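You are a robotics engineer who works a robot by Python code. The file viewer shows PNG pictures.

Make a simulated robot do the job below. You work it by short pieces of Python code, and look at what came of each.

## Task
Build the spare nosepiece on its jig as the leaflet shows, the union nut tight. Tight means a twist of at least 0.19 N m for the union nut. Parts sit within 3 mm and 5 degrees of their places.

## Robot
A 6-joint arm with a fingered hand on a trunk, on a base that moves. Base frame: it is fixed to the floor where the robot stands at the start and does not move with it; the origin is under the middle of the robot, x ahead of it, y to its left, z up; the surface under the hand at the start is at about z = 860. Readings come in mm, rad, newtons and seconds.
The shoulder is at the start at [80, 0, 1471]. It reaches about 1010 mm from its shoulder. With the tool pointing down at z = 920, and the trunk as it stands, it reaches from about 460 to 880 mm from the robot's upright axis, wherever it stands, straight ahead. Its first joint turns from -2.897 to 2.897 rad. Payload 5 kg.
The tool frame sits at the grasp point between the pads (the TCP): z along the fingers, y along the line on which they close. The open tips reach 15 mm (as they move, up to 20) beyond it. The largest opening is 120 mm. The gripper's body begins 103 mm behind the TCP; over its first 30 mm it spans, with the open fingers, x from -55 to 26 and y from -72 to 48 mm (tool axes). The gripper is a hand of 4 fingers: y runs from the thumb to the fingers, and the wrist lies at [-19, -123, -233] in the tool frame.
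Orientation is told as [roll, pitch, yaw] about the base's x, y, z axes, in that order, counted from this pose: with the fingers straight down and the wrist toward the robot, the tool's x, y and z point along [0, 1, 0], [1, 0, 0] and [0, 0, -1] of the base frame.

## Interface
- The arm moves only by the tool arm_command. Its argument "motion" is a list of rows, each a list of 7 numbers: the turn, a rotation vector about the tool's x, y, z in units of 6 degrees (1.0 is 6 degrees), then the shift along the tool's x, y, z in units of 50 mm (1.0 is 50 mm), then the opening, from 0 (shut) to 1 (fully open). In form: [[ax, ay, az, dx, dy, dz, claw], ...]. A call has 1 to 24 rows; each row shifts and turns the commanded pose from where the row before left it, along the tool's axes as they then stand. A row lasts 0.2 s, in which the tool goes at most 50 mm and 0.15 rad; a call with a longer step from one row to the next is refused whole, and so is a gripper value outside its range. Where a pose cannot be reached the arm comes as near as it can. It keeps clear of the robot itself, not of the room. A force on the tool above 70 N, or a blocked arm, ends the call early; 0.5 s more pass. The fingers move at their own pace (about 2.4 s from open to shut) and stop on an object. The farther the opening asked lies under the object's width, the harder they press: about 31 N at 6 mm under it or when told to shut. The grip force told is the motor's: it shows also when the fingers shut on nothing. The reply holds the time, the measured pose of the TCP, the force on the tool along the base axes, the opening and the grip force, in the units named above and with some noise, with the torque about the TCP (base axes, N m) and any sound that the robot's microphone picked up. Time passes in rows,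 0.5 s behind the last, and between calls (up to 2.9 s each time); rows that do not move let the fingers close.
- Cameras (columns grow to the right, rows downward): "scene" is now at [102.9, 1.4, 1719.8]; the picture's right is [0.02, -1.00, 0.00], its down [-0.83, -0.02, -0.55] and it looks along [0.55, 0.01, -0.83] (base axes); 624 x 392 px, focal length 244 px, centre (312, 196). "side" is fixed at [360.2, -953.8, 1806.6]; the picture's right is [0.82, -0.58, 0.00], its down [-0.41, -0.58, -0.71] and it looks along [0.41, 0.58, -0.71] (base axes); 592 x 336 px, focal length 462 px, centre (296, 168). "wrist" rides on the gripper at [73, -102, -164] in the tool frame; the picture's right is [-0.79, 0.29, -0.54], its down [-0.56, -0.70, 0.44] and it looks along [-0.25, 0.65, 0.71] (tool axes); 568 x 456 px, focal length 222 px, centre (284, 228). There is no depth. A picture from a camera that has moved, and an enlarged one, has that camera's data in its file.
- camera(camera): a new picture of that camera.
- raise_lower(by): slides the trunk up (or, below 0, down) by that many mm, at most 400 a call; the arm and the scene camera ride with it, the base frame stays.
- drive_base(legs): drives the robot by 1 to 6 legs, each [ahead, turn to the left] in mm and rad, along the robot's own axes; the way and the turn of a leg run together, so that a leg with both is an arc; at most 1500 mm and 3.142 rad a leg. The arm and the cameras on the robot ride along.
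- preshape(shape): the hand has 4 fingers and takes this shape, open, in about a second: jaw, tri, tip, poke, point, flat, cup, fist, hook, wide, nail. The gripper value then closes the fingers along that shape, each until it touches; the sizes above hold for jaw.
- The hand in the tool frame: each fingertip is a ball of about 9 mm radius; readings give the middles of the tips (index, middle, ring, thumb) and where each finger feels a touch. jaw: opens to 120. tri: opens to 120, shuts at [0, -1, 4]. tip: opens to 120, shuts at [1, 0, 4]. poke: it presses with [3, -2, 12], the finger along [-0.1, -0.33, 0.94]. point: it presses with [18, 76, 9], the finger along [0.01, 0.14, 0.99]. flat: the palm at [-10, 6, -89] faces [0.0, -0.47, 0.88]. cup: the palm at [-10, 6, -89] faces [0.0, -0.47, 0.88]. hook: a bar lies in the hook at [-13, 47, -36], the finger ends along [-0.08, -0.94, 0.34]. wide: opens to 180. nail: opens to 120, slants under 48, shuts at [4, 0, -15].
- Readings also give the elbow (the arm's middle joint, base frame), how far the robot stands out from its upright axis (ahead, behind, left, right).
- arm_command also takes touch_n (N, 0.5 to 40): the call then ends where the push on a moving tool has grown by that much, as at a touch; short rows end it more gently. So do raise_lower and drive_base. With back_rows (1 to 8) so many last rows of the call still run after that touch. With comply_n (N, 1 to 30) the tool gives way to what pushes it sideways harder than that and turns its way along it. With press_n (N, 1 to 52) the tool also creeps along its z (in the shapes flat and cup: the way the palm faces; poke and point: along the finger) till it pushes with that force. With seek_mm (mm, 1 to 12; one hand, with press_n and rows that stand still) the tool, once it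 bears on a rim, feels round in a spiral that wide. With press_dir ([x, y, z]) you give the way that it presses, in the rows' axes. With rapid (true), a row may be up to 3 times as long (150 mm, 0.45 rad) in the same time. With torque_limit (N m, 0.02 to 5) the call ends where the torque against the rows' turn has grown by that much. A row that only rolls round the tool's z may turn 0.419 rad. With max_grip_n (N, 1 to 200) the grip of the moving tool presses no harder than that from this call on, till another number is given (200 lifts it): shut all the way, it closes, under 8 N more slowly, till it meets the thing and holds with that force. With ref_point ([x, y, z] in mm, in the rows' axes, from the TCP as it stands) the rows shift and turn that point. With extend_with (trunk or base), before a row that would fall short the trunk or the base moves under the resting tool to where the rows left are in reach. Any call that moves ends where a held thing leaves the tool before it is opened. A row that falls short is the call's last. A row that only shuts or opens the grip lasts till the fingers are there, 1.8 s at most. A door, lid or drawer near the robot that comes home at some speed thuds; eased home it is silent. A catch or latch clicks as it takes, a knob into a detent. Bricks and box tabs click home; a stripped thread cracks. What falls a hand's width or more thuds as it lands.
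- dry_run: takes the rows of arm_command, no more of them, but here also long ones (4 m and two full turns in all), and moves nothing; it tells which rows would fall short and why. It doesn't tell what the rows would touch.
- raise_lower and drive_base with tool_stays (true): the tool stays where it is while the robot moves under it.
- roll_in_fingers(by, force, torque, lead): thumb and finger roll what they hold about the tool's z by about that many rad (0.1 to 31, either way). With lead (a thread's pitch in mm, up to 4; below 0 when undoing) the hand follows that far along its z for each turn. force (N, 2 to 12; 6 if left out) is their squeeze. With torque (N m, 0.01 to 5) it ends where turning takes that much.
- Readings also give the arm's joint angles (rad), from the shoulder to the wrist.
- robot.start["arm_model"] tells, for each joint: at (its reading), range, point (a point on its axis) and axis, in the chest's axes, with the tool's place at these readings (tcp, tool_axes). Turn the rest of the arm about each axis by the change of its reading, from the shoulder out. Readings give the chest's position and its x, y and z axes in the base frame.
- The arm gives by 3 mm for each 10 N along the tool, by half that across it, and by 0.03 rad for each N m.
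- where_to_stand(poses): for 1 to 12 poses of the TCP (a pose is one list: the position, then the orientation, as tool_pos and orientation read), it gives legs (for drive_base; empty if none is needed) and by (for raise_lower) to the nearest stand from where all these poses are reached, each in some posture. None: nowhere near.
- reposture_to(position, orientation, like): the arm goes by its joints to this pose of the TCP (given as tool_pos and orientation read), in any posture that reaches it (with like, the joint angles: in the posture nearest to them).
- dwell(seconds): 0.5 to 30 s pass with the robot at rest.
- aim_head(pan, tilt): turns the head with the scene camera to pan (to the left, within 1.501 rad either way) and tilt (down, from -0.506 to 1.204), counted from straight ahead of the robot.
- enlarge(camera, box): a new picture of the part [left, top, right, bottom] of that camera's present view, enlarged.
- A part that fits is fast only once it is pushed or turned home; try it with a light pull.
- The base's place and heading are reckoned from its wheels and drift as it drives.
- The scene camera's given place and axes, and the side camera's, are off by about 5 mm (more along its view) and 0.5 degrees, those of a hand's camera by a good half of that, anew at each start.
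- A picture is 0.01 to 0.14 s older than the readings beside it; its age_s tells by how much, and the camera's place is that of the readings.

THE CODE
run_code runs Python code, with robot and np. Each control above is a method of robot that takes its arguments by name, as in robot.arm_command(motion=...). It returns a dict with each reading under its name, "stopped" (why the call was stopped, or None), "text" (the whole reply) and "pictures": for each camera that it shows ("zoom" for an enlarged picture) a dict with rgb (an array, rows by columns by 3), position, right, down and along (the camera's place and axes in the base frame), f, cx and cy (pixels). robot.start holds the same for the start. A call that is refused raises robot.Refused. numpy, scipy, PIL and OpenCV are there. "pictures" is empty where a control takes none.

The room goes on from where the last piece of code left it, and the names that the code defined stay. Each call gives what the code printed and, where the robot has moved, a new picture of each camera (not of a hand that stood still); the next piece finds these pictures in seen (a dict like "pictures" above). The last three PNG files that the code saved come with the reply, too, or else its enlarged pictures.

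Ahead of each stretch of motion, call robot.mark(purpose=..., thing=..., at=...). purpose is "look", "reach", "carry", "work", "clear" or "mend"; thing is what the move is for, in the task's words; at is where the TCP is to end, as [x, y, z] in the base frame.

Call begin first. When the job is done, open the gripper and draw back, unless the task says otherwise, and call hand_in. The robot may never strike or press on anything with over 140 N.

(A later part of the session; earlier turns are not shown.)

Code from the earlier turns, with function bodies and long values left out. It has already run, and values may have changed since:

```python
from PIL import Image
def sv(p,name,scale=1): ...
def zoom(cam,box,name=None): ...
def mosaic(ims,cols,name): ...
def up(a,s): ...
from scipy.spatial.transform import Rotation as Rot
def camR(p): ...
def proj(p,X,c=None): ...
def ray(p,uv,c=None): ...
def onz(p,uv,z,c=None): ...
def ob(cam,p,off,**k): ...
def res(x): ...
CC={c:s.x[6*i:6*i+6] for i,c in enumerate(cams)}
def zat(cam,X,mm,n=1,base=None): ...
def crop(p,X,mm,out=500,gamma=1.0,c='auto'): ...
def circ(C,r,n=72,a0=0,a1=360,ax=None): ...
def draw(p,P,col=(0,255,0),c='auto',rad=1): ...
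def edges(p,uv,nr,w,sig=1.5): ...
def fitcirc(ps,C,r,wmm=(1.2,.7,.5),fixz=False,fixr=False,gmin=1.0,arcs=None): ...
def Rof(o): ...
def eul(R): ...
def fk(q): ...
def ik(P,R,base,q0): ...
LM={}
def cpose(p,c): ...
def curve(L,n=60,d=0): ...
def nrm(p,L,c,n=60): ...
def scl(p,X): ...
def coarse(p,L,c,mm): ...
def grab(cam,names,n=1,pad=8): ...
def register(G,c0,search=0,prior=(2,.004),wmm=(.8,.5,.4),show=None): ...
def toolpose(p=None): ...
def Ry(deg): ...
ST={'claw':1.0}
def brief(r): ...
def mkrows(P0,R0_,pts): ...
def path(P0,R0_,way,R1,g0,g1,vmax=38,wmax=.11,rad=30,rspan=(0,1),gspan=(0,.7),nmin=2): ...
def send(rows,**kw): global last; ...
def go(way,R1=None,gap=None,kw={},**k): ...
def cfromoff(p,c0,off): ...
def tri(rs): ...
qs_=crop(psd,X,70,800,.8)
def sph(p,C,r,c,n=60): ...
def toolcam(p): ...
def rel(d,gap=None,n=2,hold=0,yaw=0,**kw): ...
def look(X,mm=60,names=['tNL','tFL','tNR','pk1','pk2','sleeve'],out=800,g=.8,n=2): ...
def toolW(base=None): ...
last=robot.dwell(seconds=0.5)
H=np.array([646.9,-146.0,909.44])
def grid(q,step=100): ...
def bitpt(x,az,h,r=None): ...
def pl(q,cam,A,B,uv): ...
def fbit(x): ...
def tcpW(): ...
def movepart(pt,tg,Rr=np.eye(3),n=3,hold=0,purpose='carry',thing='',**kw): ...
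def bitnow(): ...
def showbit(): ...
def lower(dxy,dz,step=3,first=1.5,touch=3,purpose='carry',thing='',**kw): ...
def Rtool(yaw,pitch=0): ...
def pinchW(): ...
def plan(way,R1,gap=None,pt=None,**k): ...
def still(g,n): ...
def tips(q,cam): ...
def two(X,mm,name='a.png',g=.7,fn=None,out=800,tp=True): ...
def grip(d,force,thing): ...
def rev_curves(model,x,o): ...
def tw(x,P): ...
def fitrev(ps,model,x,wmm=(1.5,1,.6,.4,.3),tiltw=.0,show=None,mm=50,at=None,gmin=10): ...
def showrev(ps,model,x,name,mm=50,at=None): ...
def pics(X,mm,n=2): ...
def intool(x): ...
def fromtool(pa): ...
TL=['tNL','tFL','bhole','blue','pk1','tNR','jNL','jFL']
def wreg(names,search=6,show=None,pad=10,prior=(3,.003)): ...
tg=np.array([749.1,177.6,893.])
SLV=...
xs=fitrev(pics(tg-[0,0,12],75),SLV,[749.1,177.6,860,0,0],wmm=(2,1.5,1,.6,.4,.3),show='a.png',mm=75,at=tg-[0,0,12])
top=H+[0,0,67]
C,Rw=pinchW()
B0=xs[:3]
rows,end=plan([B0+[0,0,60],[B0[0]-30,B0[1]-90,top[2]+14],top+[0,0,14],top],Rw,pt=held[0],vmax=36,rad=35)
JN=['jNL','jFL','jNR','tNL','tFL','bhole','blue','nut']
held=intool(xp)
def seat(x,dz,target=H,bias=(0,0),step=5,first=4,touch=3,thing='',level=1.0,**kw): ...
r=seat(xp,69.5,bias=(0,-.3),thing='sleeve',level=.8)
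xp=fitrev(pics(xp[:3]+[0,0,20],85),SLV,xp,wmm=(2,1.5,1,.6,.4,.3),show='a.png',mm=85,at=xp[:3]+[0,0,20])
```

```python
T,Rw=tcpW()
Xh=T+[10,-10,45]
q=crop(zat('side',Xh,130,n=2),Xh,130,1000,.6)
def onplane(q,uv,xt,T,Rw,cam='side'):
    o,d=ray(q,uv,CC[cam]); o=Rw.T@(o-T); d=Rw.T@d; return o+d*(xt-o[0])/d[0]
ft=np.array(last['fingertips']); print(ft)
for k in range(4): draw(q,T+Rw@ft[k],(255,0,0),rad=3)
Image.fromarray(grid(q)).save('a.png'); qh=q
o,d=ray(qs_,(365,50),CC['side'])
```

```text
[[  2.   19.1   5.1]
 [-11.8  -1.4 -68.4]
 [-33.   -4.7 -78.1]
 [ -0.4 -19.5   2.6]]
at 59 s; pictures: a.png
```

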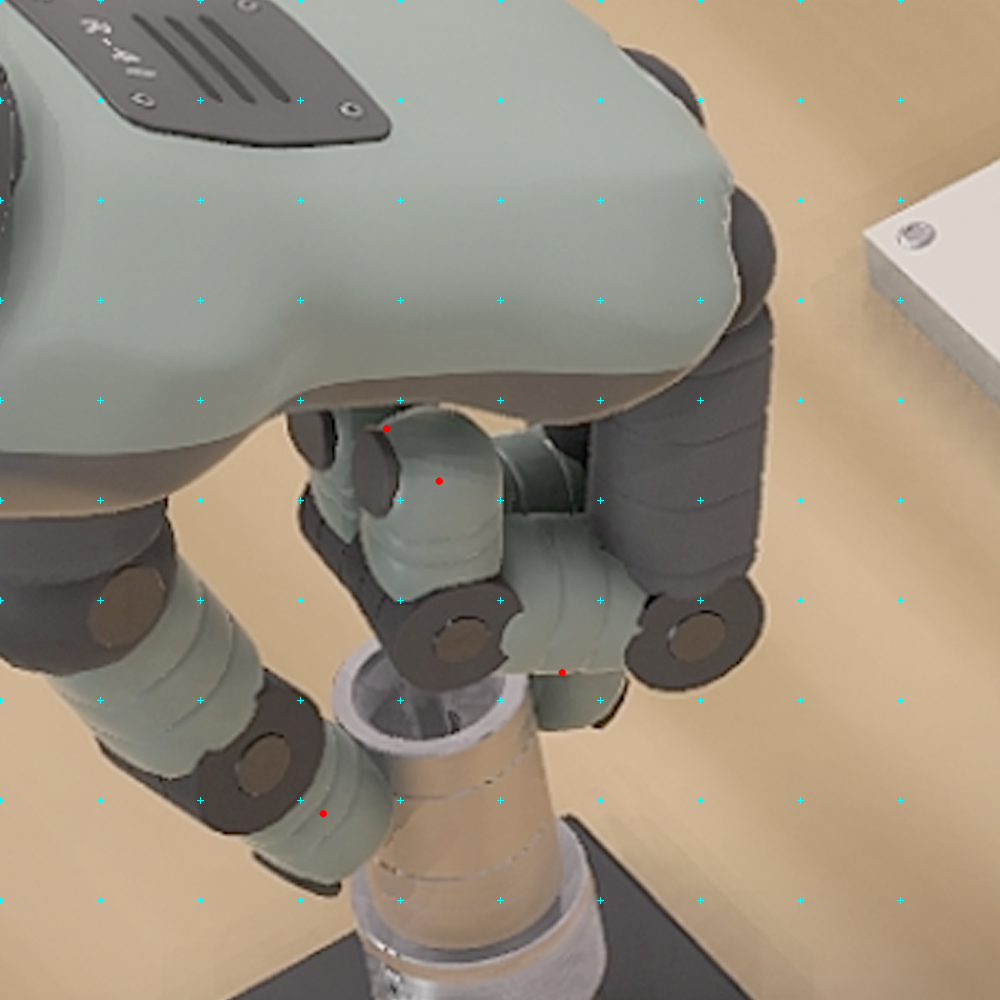

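```python
print('ring DIP',onplane(qh,(461,639),-43,T,Rw),'ring PIP',onplane(qh,(697,636),-43,T,Rw))
print('mid DIP',onplane(qh,(366,528),-2,T,Rw),'thumb IP',onplane(qh,(265,764),-10,T,Rw))
q=crop(zat('side',Xh,130,n=2),Xh,130,1000,.6)
ax=np.array([[0,0,1],[1,0,0],[0,1,0.]])
for C in ([-2,3,-47],[-2,3,-42]):
    draw(q,T+circ([0,0,0],10,36,ax=ax)@Rw.T+Rw@C,(255,0,0) if C[2]==-47 else (0,0,255))
draw(q,T+circ([0,0,0],10,36,ax=ax)@Rw.T+Rw@onplane(qh,(461,639),-43,T,Rw))
sv(q,'a.png')
qw=crop(zat('wrist',Xh,130,n=2),Xh,130,800,.6); sv(qw,'b.png')
```

```text
ring DIP [-43.   -11.18 -61.73] ring PIP [-43.    19.86 -39.41]
mid DIP [ -2.    -3.82 -43.52] thumb IP [-10.   -28.62 -22.65]
at 59 s; pictures: a.png, b.png
```

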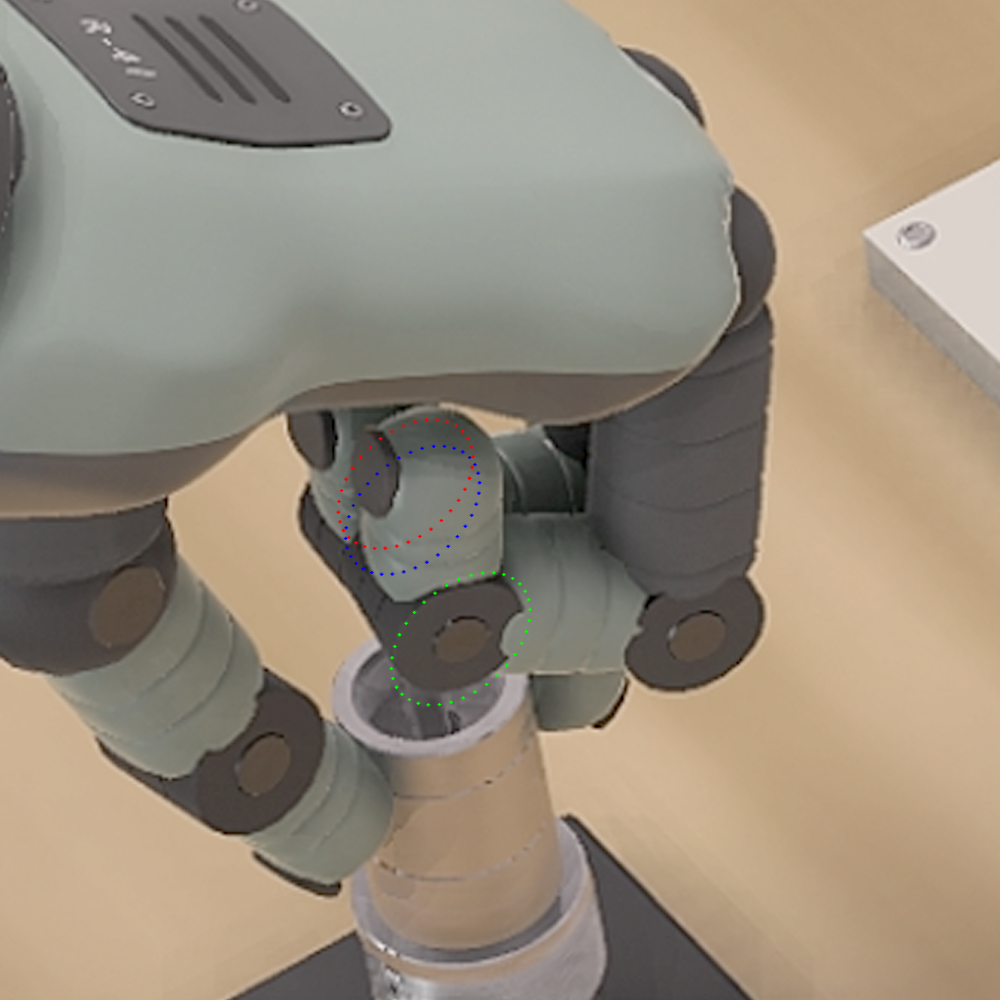

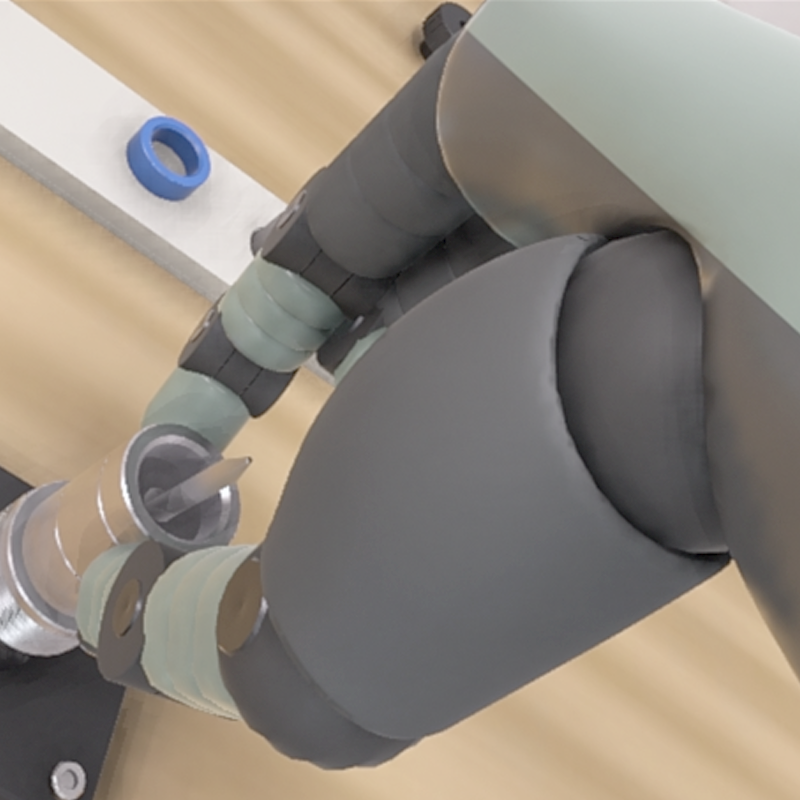

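```python
C0,_=pinchW(); tg=np.array([614.9,-267.64,872.6]); R1=Rtool(4.5,-1.6)
ST['claw']=60/120
rows,end=plan([C0+[2,-48,6],[tg[0],tg[1],930],tg+[0,0,24]],R1,vmax=30,rad=25)
print(robot.dry_run(motion=rows+[[0,0,0,0,0,.5,.5]])['text'])
robot.mark(purpose='clear',thing='sleeve',at=(toolpose()[0]+[2,-45,5]).tolist())
r=send(still(60,3)+rows[:3])
robot.mark(purpose='reach',thing='union nut',at=end)
r=send(rows[3:]) if not r['stopped'] else r
NN=['jNL','jFL','jNR','jFR','tNL','tFL','bhole','blue','pk1']
base,c=wreg(NN,show='b.png'); C,Rw=pinchW(); print('pinch err',C-tg,np.degrees(eul(Rw)))
Q=two(tg+[0,0,8],100,fn=lambda q:draw(q,curve(LM['nut'],36)))
```

```text
every row is in reach
fingertips at the last pose, as now bent (base frame): [[627.0, -266.0, 871.0], [605.0, -281.0, 944.0], [604.0, -303.0, 953.0], [589.0, -271.0, 872.0]]
stopped None; t 62.0; tool_pos [637.4, -198.2, 948.9]; orientation [0.02, -0.042, 0.071]; contact_force [0.0, 0.1, -0.1]; moment [-0.02, 0.0, 0.0]; finger_gap 59.6; grasp_force 0.0; 
index [0.3, 37.6, 5.0] thumb [-0.3, -40.7, 2.4] mid [-10.5, -3.6, -56.0]
  > joints allow a turn about the tool's z of: [1.571, -1.047]
stopped None; t 63.5; tool_pos [607.7, -270.4, 898.6]; orientation [0.009, -0.024, 0.075]; contact_force [-0.4, -0.6, 0.0]; moment [-0.02, 0.0, -0.01]; finger_gap 59.6; grasp_force 0.0; 
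index [0.3, 37.6, 5.0] thumb [-0.3, -40.7, 2.4] mid [-10.5, -3.6, -56.0]
  > joints allow a turn about the tool's z of: [0.175, -1.047]
reg [-3.14 -3.8  -1.46] [ 0.12  0.26 -0.18] {'jNL': 0.05, 'jFL': 0.08, 'jNR': 0.04, 'jFR': 0.07, 'tNL': 0.05, 'tFL': 0.07, 'bhole': 0.05, 'blue': 0.09, 'pk1': 0.03}
pinch err [-0.31 -0.4  21.83] [ 0.26 -1.47  4.38]
at 63 s; pictures: scene, wrist, side, b.png, a.png
```

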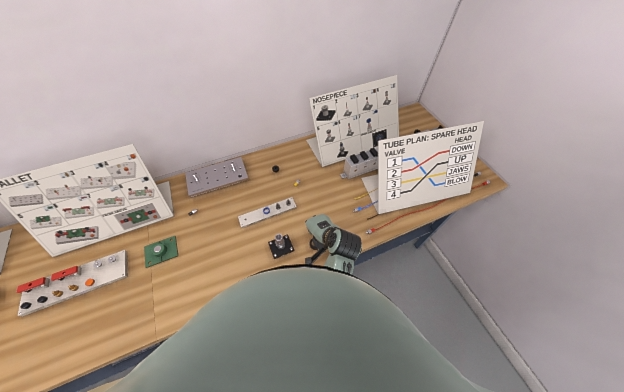

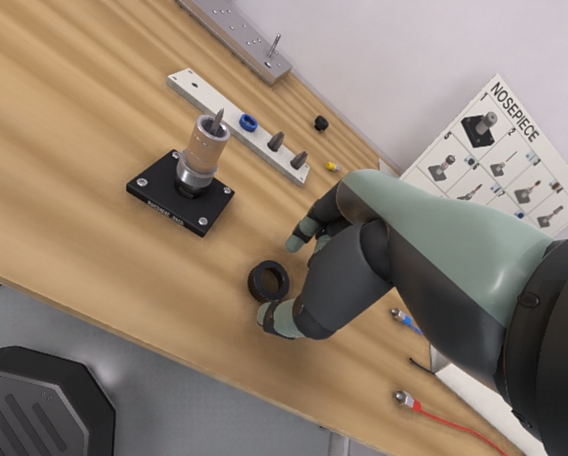

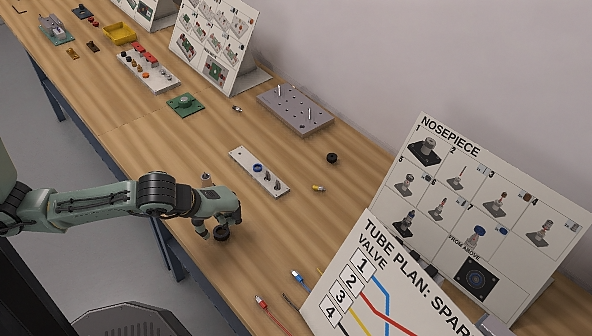

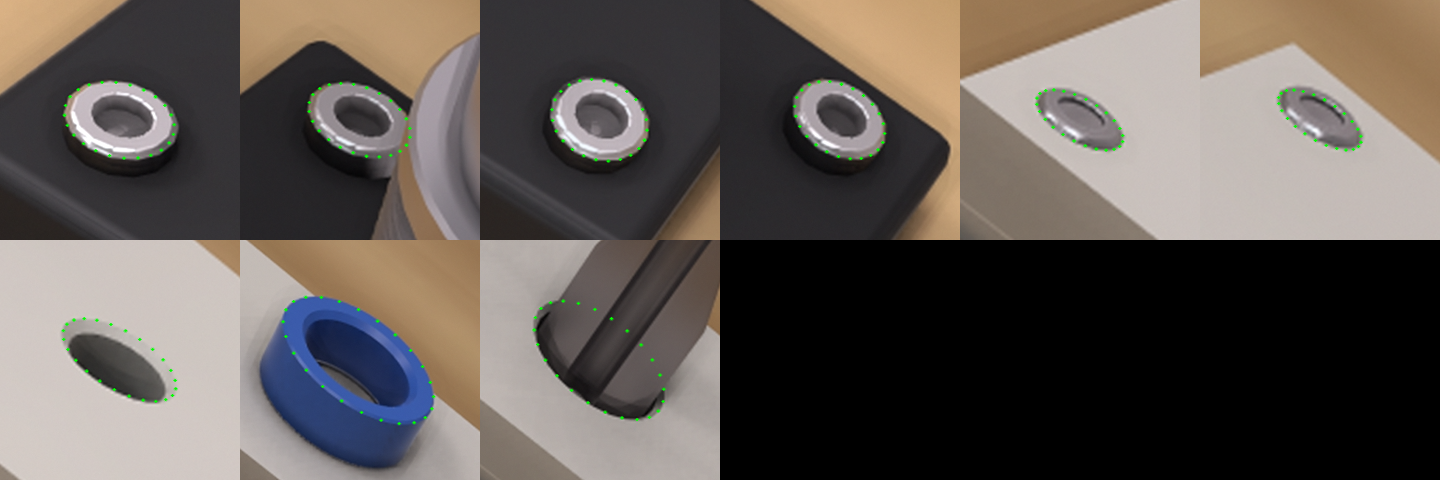

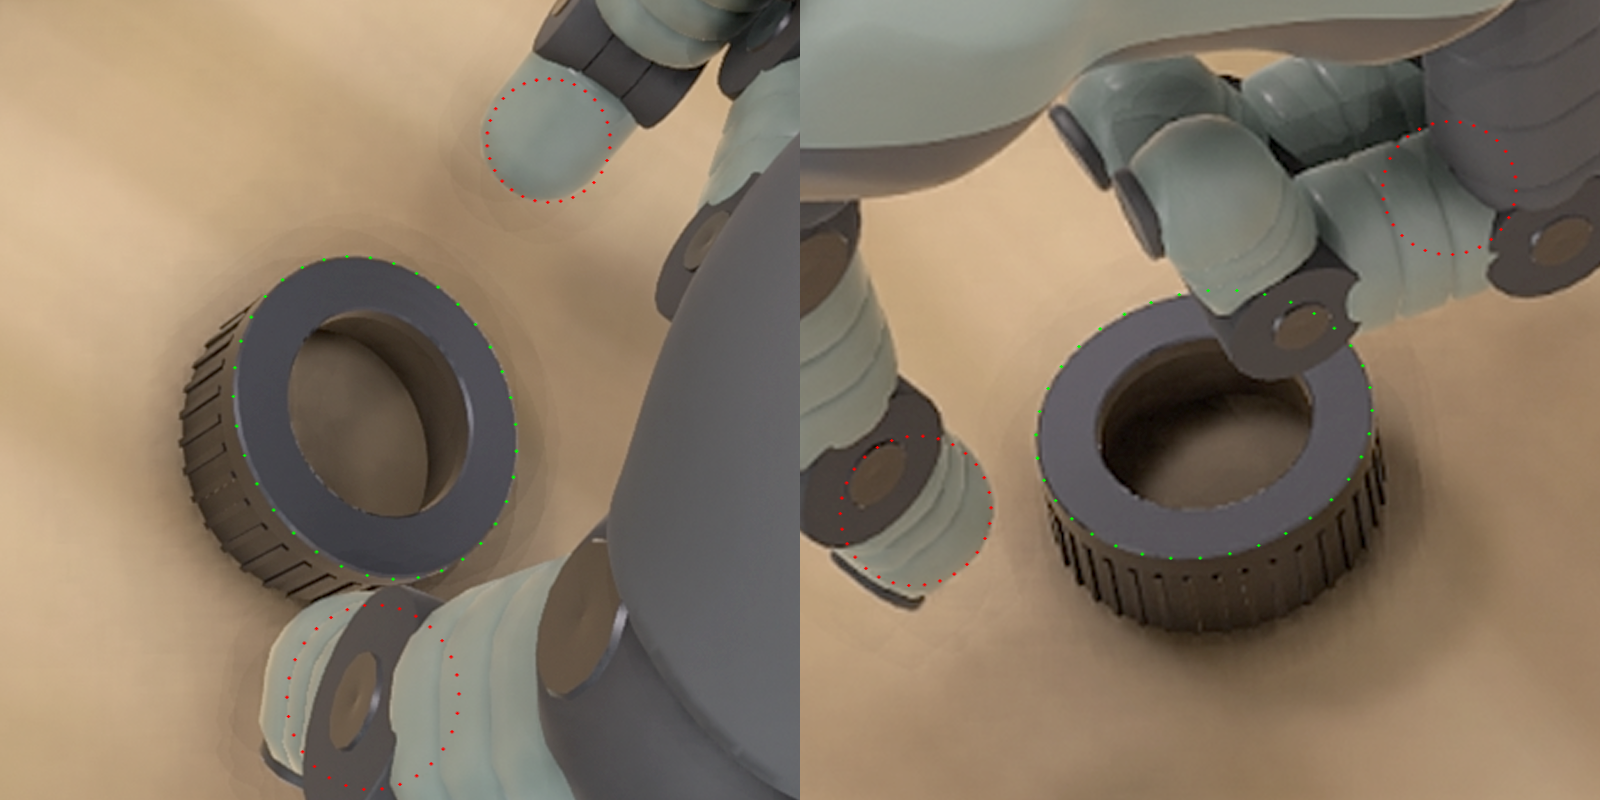

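```python
pj=zat('wrist',H+[0,0,15],100,n=3); q=crop(pj,H+[0,0,15],100,900,.7)
draw(q,np.array([H+[0,0,z] for z in range(-20,66,5)]))
pt_=zat('wrist',H+[0,0,-5],44,n=3); q2=crop(pt_,H+[0,0,-5],44,900,.7)
o,_=cpose(pj,CC['wrist']); az=np.arctan2(o[1]-H[1],o[0]-H[0])
draw(q2,np.array([H+[16*np.cos(az),16*np.sin(az),z] for z in np.arange(-15,6,1.5)]),(255,0,0),rad=2)
mosaic([q['rgb'],q2['rgb']],2,'b.png')
r=lower([.3,.4],21.6,step=4,first=3,touch=4,purpose='reach',thing='union nut')
base,c=wreg(NN); C,Rw=pinchW(); print('pinch err',C-tg,np.degrees(eul(Rw)))
if not r['stopped'] and abs(C[2]-tg[2])<1.2:
    r=grip([0,0,0],10,'union nut')
    base,c=wreg(NN); C,Rw=pinchW(); print('pinch err',C-tg,np.degrees(eul(Rw)))
Q=two(tg,90,fn=lambda q:draw(q,curve(LM['nut'],36)))
```

```text
stopped None; t 65.1; tool_pos [607.3, -268.3, 878.3]; orientation [0.009, -0.024, 0.073]; contact_force [-0.4, -0.1, 0.3]; moment [0.01, 0.0, 0.05]; finger_gap 59.6; grasp_force 0.1; 
index [0.3, 37.6, 5.0] thumb [-0.3, -40.7, 2.4] mid [-10.5, -3.6, -56.0]
  > joints allow a turn about the tool's z of: [0.175, -1.222]
reg [-3.13 -3.92 -0.69] [ 0.02  0.18 -0.21] {'jNL': 0.06, 'jFL': 0.1, 'jNR': 0.06, 'jFR': 0.08, 'tNL': 0.06, 'tFL': 0.07, 'bhole': 0.07, 'blue': 0.07, 'pk1': 0.03}
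pinch err [0.08 0.64 1.92] [ 0.29 -1.48  4.35]
at 65 s; pictures: scene, wrist, side, b.png, a.png
```

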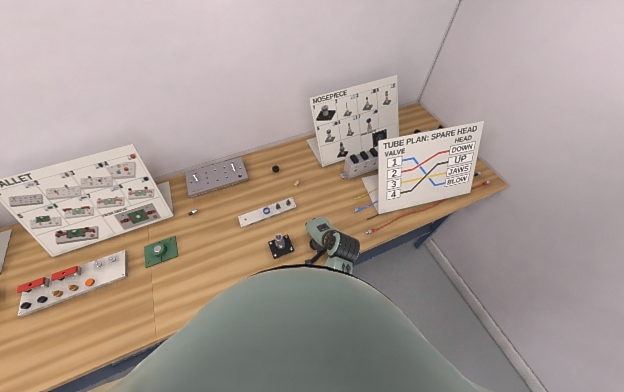

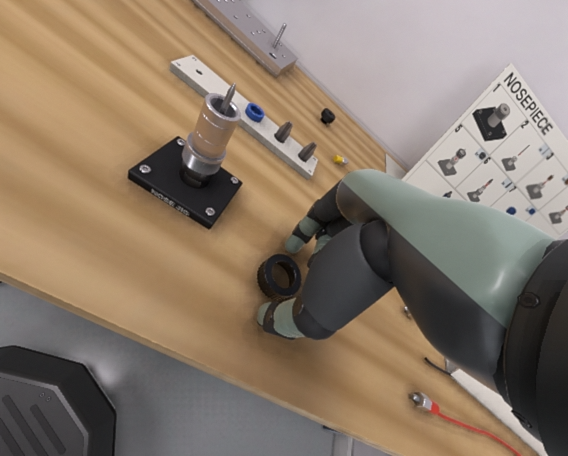

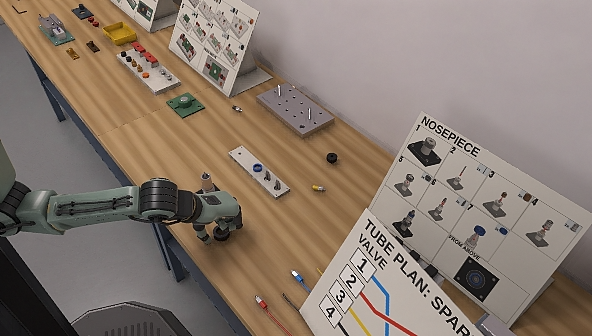

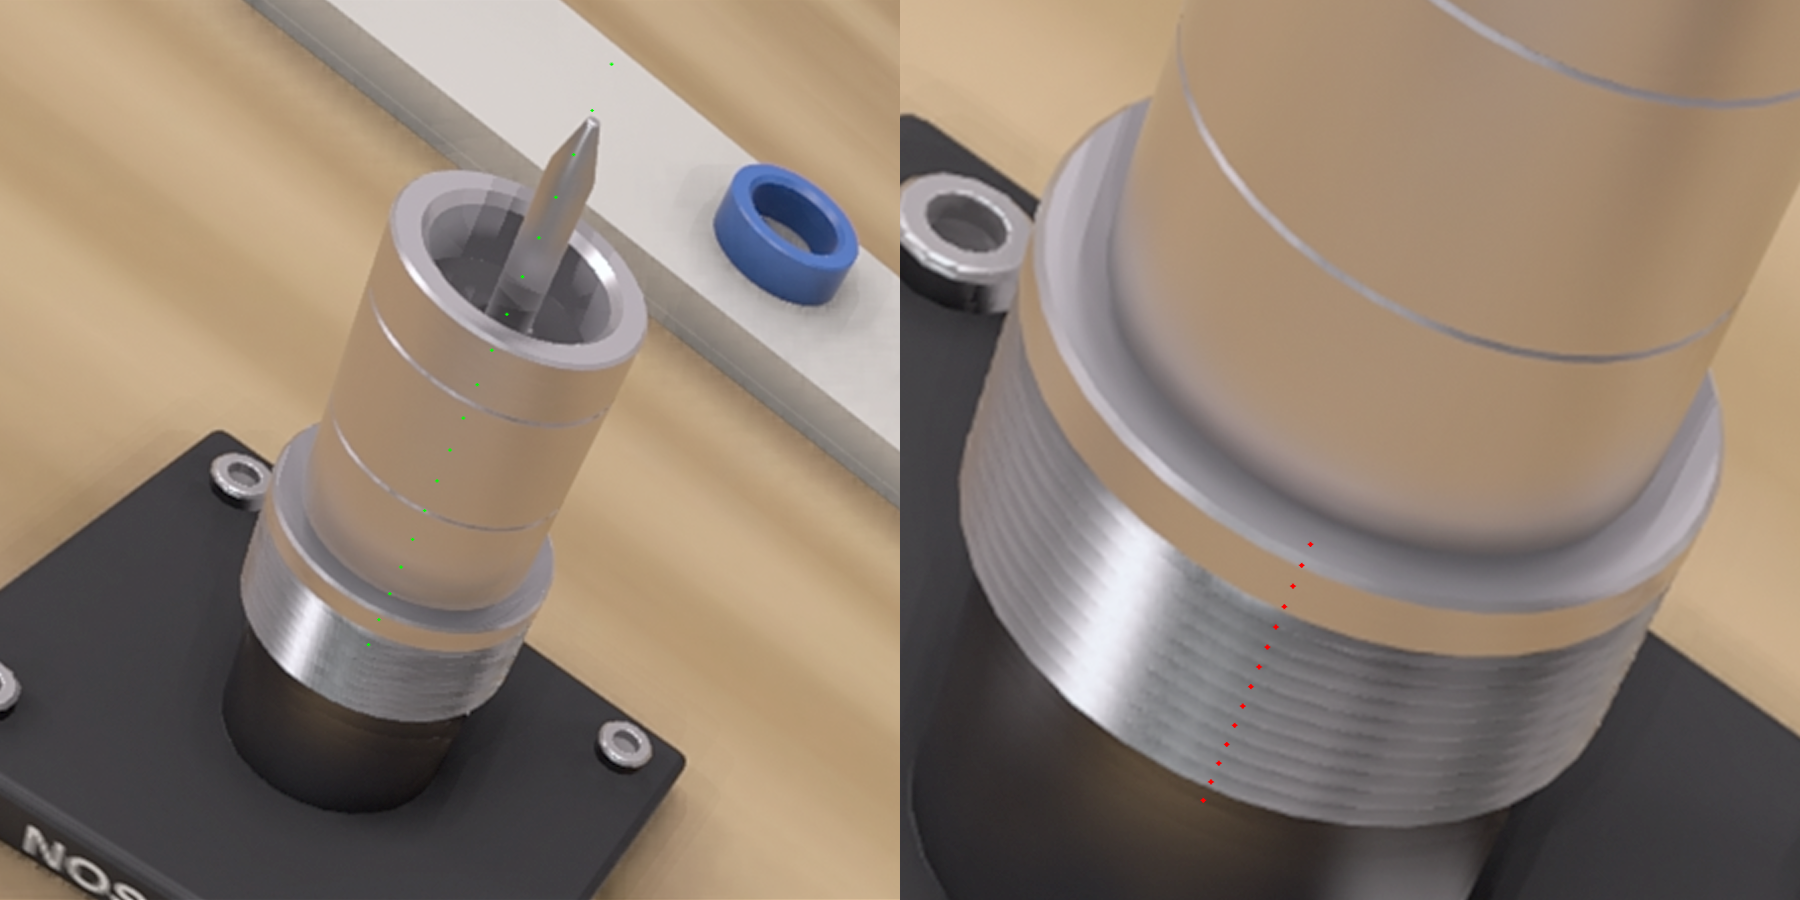

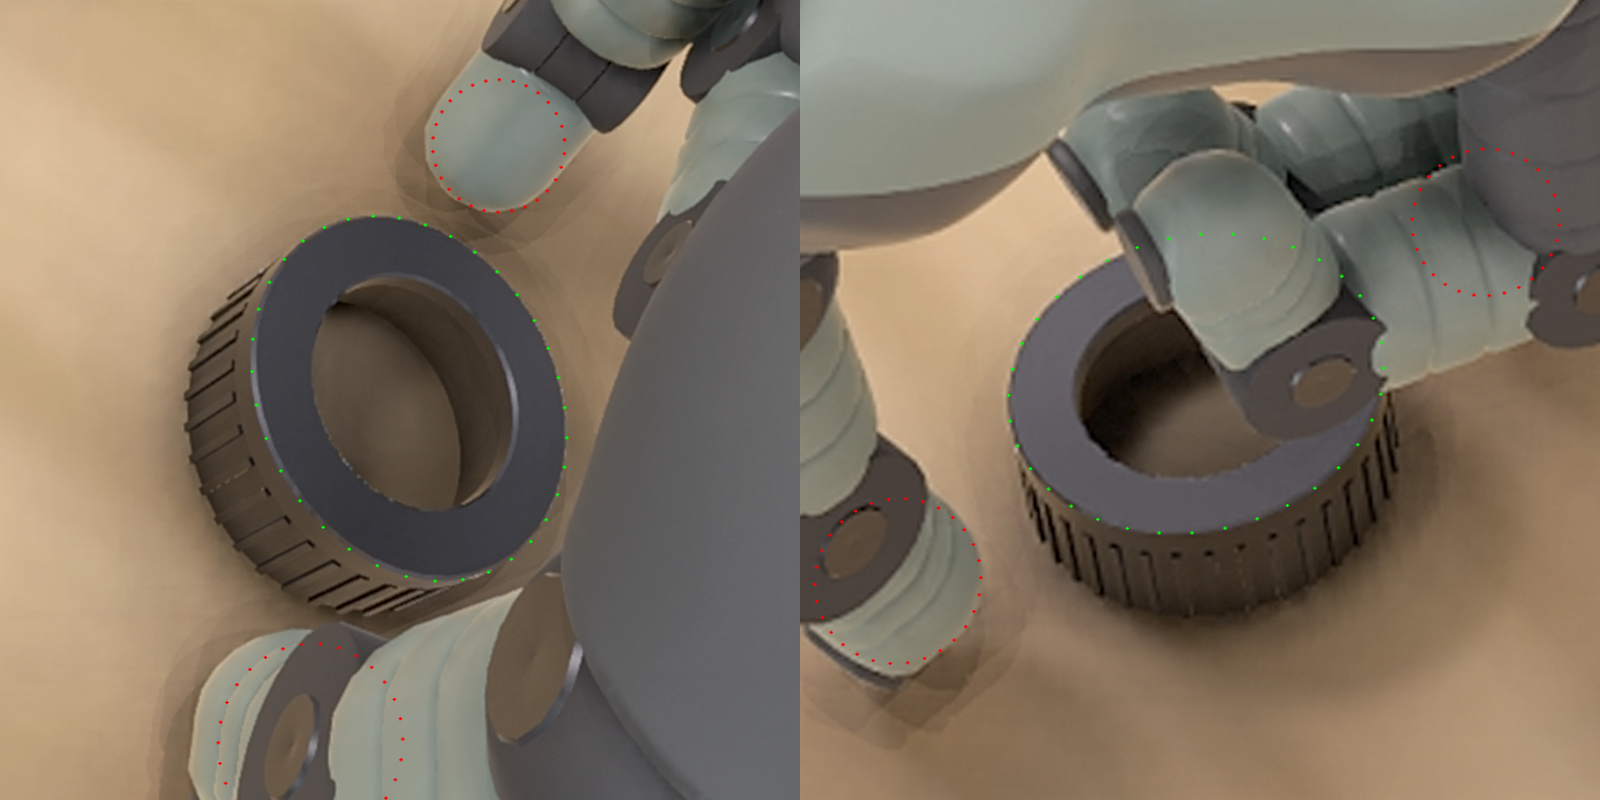

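```python
P,R=toolpose(); g=ST['claw']; d=np.array([0,-.5,-2.3]); robot.mark(purpose='reach',thing='union nut',at=(P+d).tolist())
r=send([[0,0,0,*(R.T@d/50),g],[0,0,0,0,0,0,g],[0,0,0,0,0,0,0],[0,0,0,0,0,0,0]],max_grip_n=10)
base,c=wreg(NN); C,Rw=pinchW(); print('pinch err',C-tg,np.degrees(eul(Rw)))
NUT=[('full',13.45,16.6),('full',20.9,16.6)]
xn=fitrev(pics(tg,80),NUT,[614.9,-267.64,859.4,0,0],wmm=(3,2,1.5,1,.6,.4,.3),show='a.png',mm=80,at=tg)
```

```text
stopped None; t 67.7; tool_pos [607.4, -268.6, 876.6]; orientation [0.009, -0.024, 0.075]; contact_force [-0.4, 0.0, -0.6]; moment [0.0, -0.01, 0.04]; finger_gap 33.4; grasp_force 9.5; 
index [1.6, 25.2, 5.3] thumb [-0.9, -30.7, 2.9] mid [-10.9, -5.0, -65.4]
  > mean force: [0.08, -0.14, 0.08]
  > touch: [[1.6, 17.7, 4.4], -, -, [-0.7, -22.0, 3.7]]
  > joints allow a turn about the tool's z of: [0.175, -1.222]
reg [-3.02 -4.78 -1.84] [ 0.02  0.21 -0.19] {'jNL': 0.06, 'jFL': 0.1, 'jNR': 0.06, 'jFR': 0.07, 'tNL': 0.06, 'tFL': 0.08, 'bhole': 0.06, 'blue': 0.07, 'pk1': 0.02}
pinch err [ 0.22  0.53 -0.85] [ 0.25 -1.49  4.36]
fit [ 612.57 -267.57  859.4 ] tilt [0.1  0.25] inliers 0.89
at 68 s; pictures: scene, wrist, side, a.png
```

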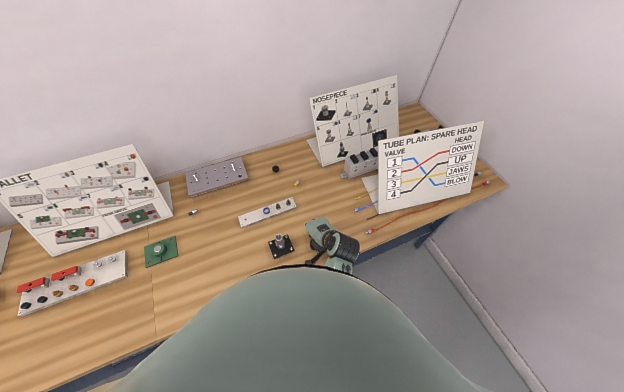

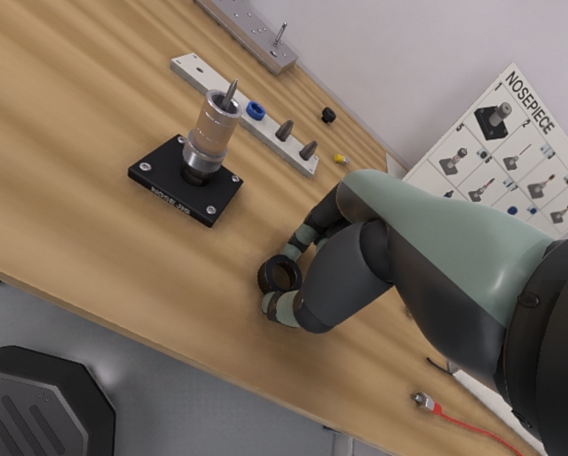

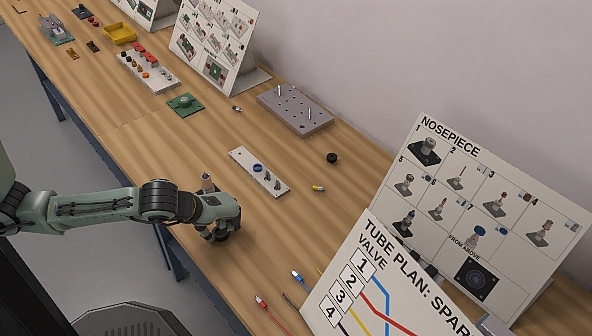

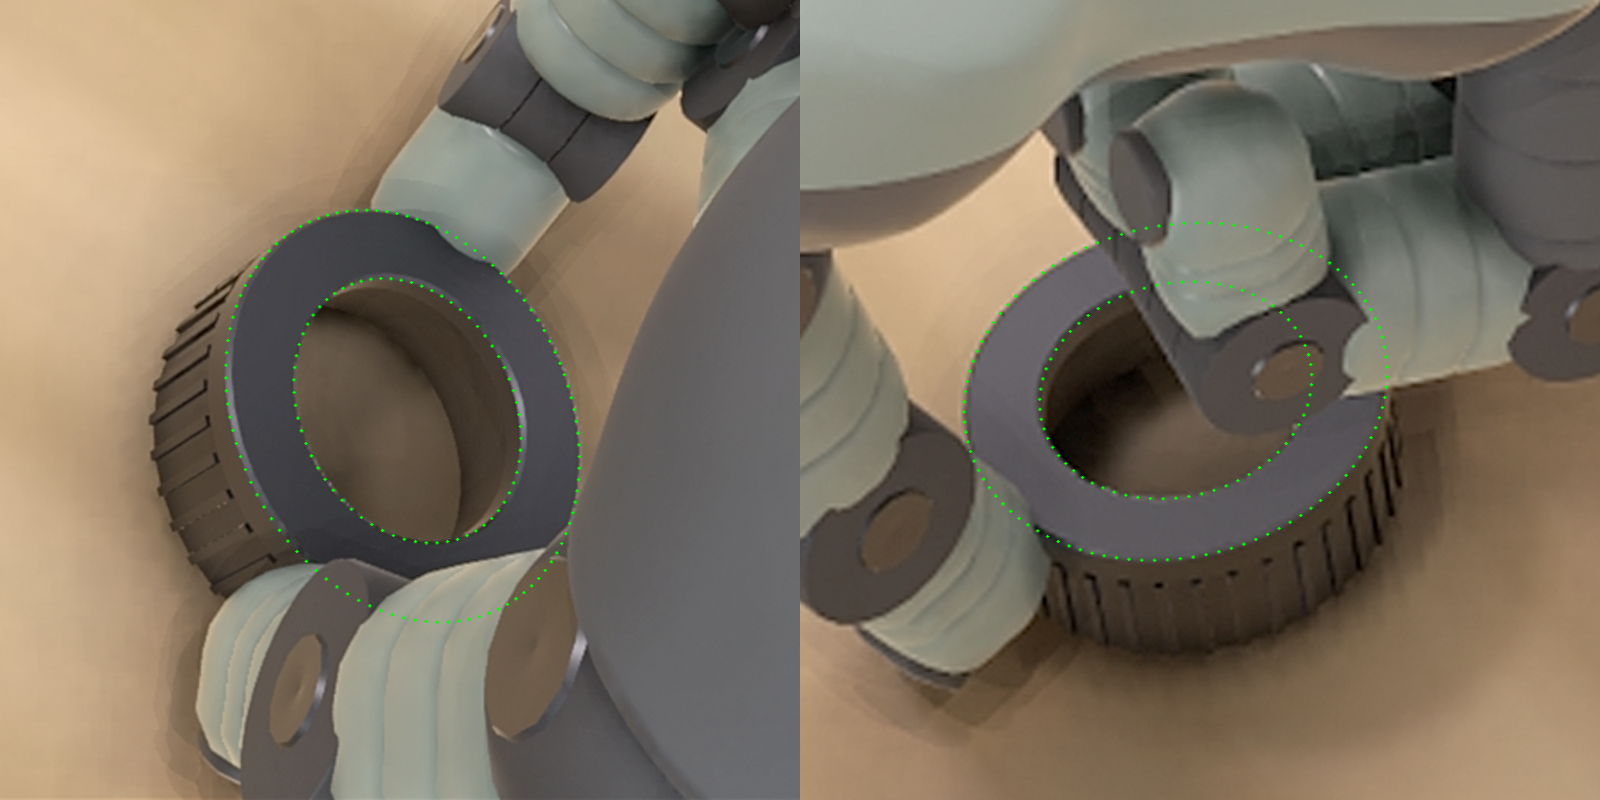

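```python
held=intool(xn); top=H+[0,0,66]; C,Rw=pinchW(); B0=xn[:3]
R1=Rot.from_euler('z',16,degrees=True).as_matrix()@Rw
rows,end=plan([B0+[0,0,70],[B0[0]+10,B0[1]+35,top[2]+12],top+[0,0,12],top],R1,pt=held[0],vmax=32,rad=30,rspan=(.1,.9))
robot.mark(purpose='carry',thing='union nut',at=end); r=send(rows)
JN=['jNL','jFL','jNR','tNL','tFL','bhole','blue']
base,c=wreg(JN,show='b.png'); xp=fromtool(held); print(xp[:3]-H,np.degrees(xp[3:]))
xp=fitrev(pics(xp[:3]+[0,0,5],85),NUT,xp,wmm=(2,1.5,1,.6,.4,.3),show='a.png',mm=85,at=xp[:3]+[0,0,5]); print(xp[:3]-H)
```

```text
stopped None; t 70.3; tool_pos [640.8, -148.2, 993.8]; orientation [0.007, -0.026, 0.354]; contact_force [-0.9, -0.6, -1.2]; moment [0.02, 0.03, 0.04]; finger_gap 32.0; grasp_force 10.0; 
index [1.6, 25.2, 5.3] thumb [-0.4, -30.4, 4.3] mid [-11.0, -3.1, -69.0]
  > touch: [[1.7, 17.9, 5.5], -, -, [0.3, -22.9, 4.1]]
  > joints allow a turn about the tool's z of: [1.571, -0.698]
reg [-3.73 -2.27 -1.98] [ 0.02  0.27 -0.39] {'jNL': 0.06, 'jFL': 0.08, 'jNR': 0.06, 'tNL': 0.02, 'tFL': 0.04, 'bhole': 0.05, 'blue': 0.04}
[-1.74 -0.65 66.58] [-0.01  0.2 ]
fit [ 645.3  -146.43  975.74] tilt [-0.02 -0.13] inliers 0.88
[-1.6  -0.43 66.3 ]
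at 70 s; pictures: scene, wrist, side, b.png, a.png
```

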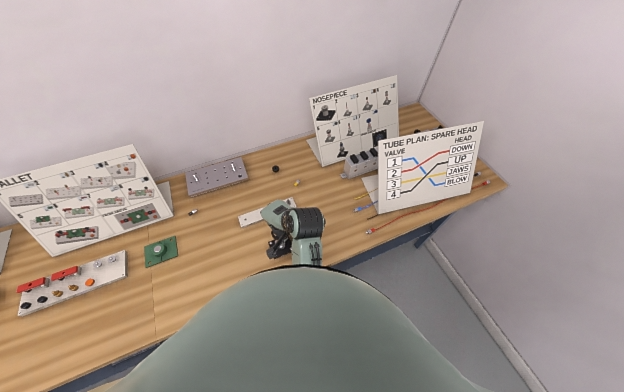

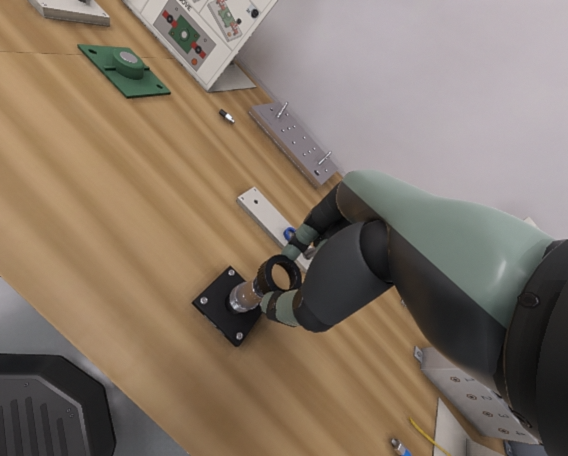

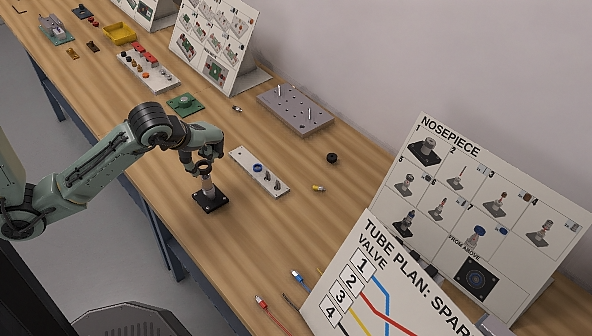

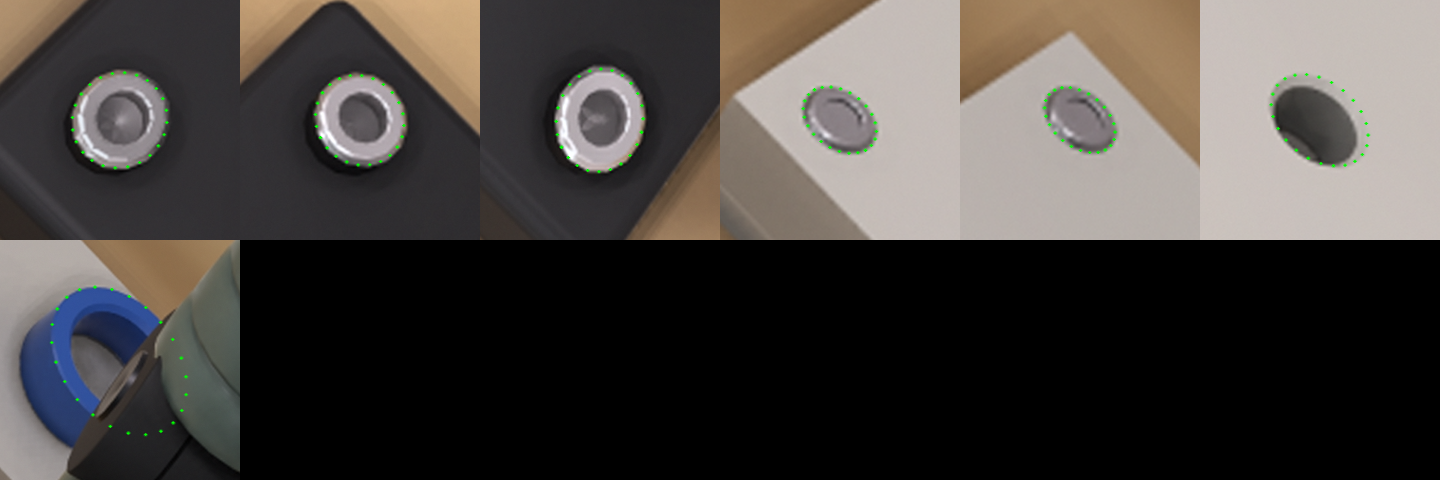

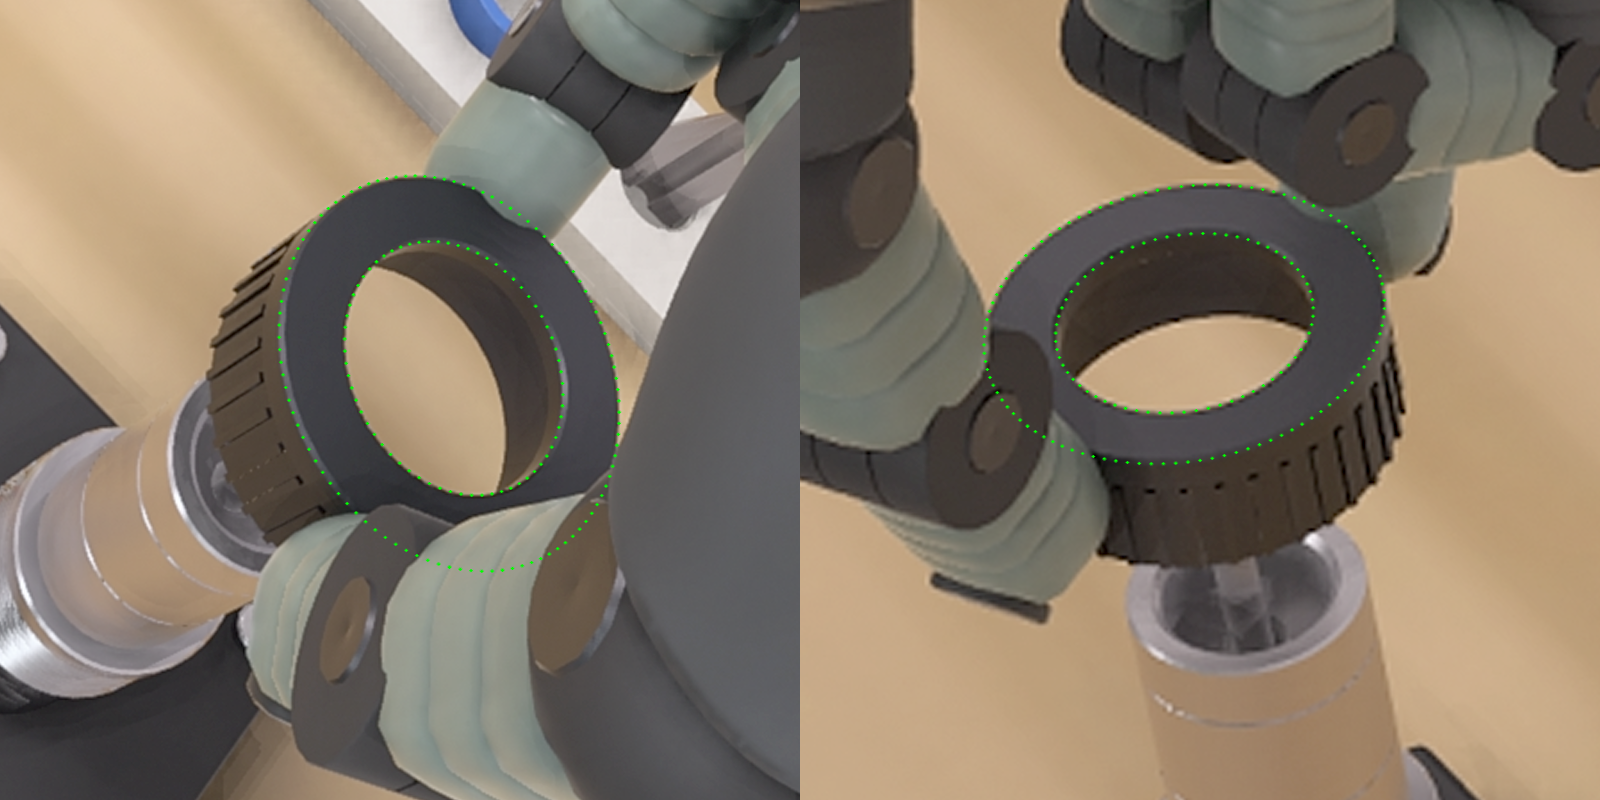

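```python
print(last['t'],toolpose()[0],xp[:3]-H,ST)
held=intool(xp)
r=seat(xp,72,bias=(0,0),thing='union nut',level=0,touch=2.5,step=4,first=4)
JN=['jNL','jFL','jNR','tNL','tFL','bhole']
base,c=wreg(JN); xp=fromtool(held); print(xp[:3]-H,np.degrees(xp[3:]))
xp=fitrev(pics(xp[:3]+[0,0,20],95),NUT,xp,wmm=(2,1.5,1,.6,.4,.3),show='a.png',mm=95,at=xp[:3]+[0,0,20]); print(xp[:3]-H)
```

```text
70.3 [ 641.69 -146.86  993.11] [-1.6  -0.43 66.3 ] {'claw': 0.0}
shift [1.6  0.43 0.  ]
stopped stopped in row 18: the force on the tool changed by as much as was asked; the commanded pose now lies on the row's line, as far along as the tool got; t 74.7; tool_pos [642.4, -147.0, 921.9]; orientation [0.008, -0.028, 0.353]; contact_force [0.2, 0.7, 1.1]; moment [0.03, -0.03, -0.02]; finger_gap 30.3; grasp_force 9.8; 
index [0.7, 21.8, 5.2] thumb [1.5, -29.2, 3.0] mid [-11.0, -3.1, -69.0]
  > touch: [[1.1, 17.8, 5.7], -, -, [-0.2, -23.0, 4.5]]
  > joints allow a turn about the tool's z of: [0.349, -1.047]
  > stopped in row 18: the force on the tool changed by as much as was asked; the commanded pose now lies on the row's line, as far along as the tool got
reg [-1.88 -2.08 -2.55] [ 0.05  0.29 -0.2 ] {'jNL': 0.06, 'jFL': 0.09, 'jNR': 0.06, 'tNL': 0.03, 'tFL': 0.05, 'bhole': 0.07}
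[ 0.49 -0.19 -4.58] [ 0.07 -0.3 ]
fit [ 647.05 -146.45  905.22] tilt [-1.53 -0.96] inliers 0.82
[ 0.15 -0.45 -4.22]
at 75 s; pictures: scene, wrist, side, a.png
```

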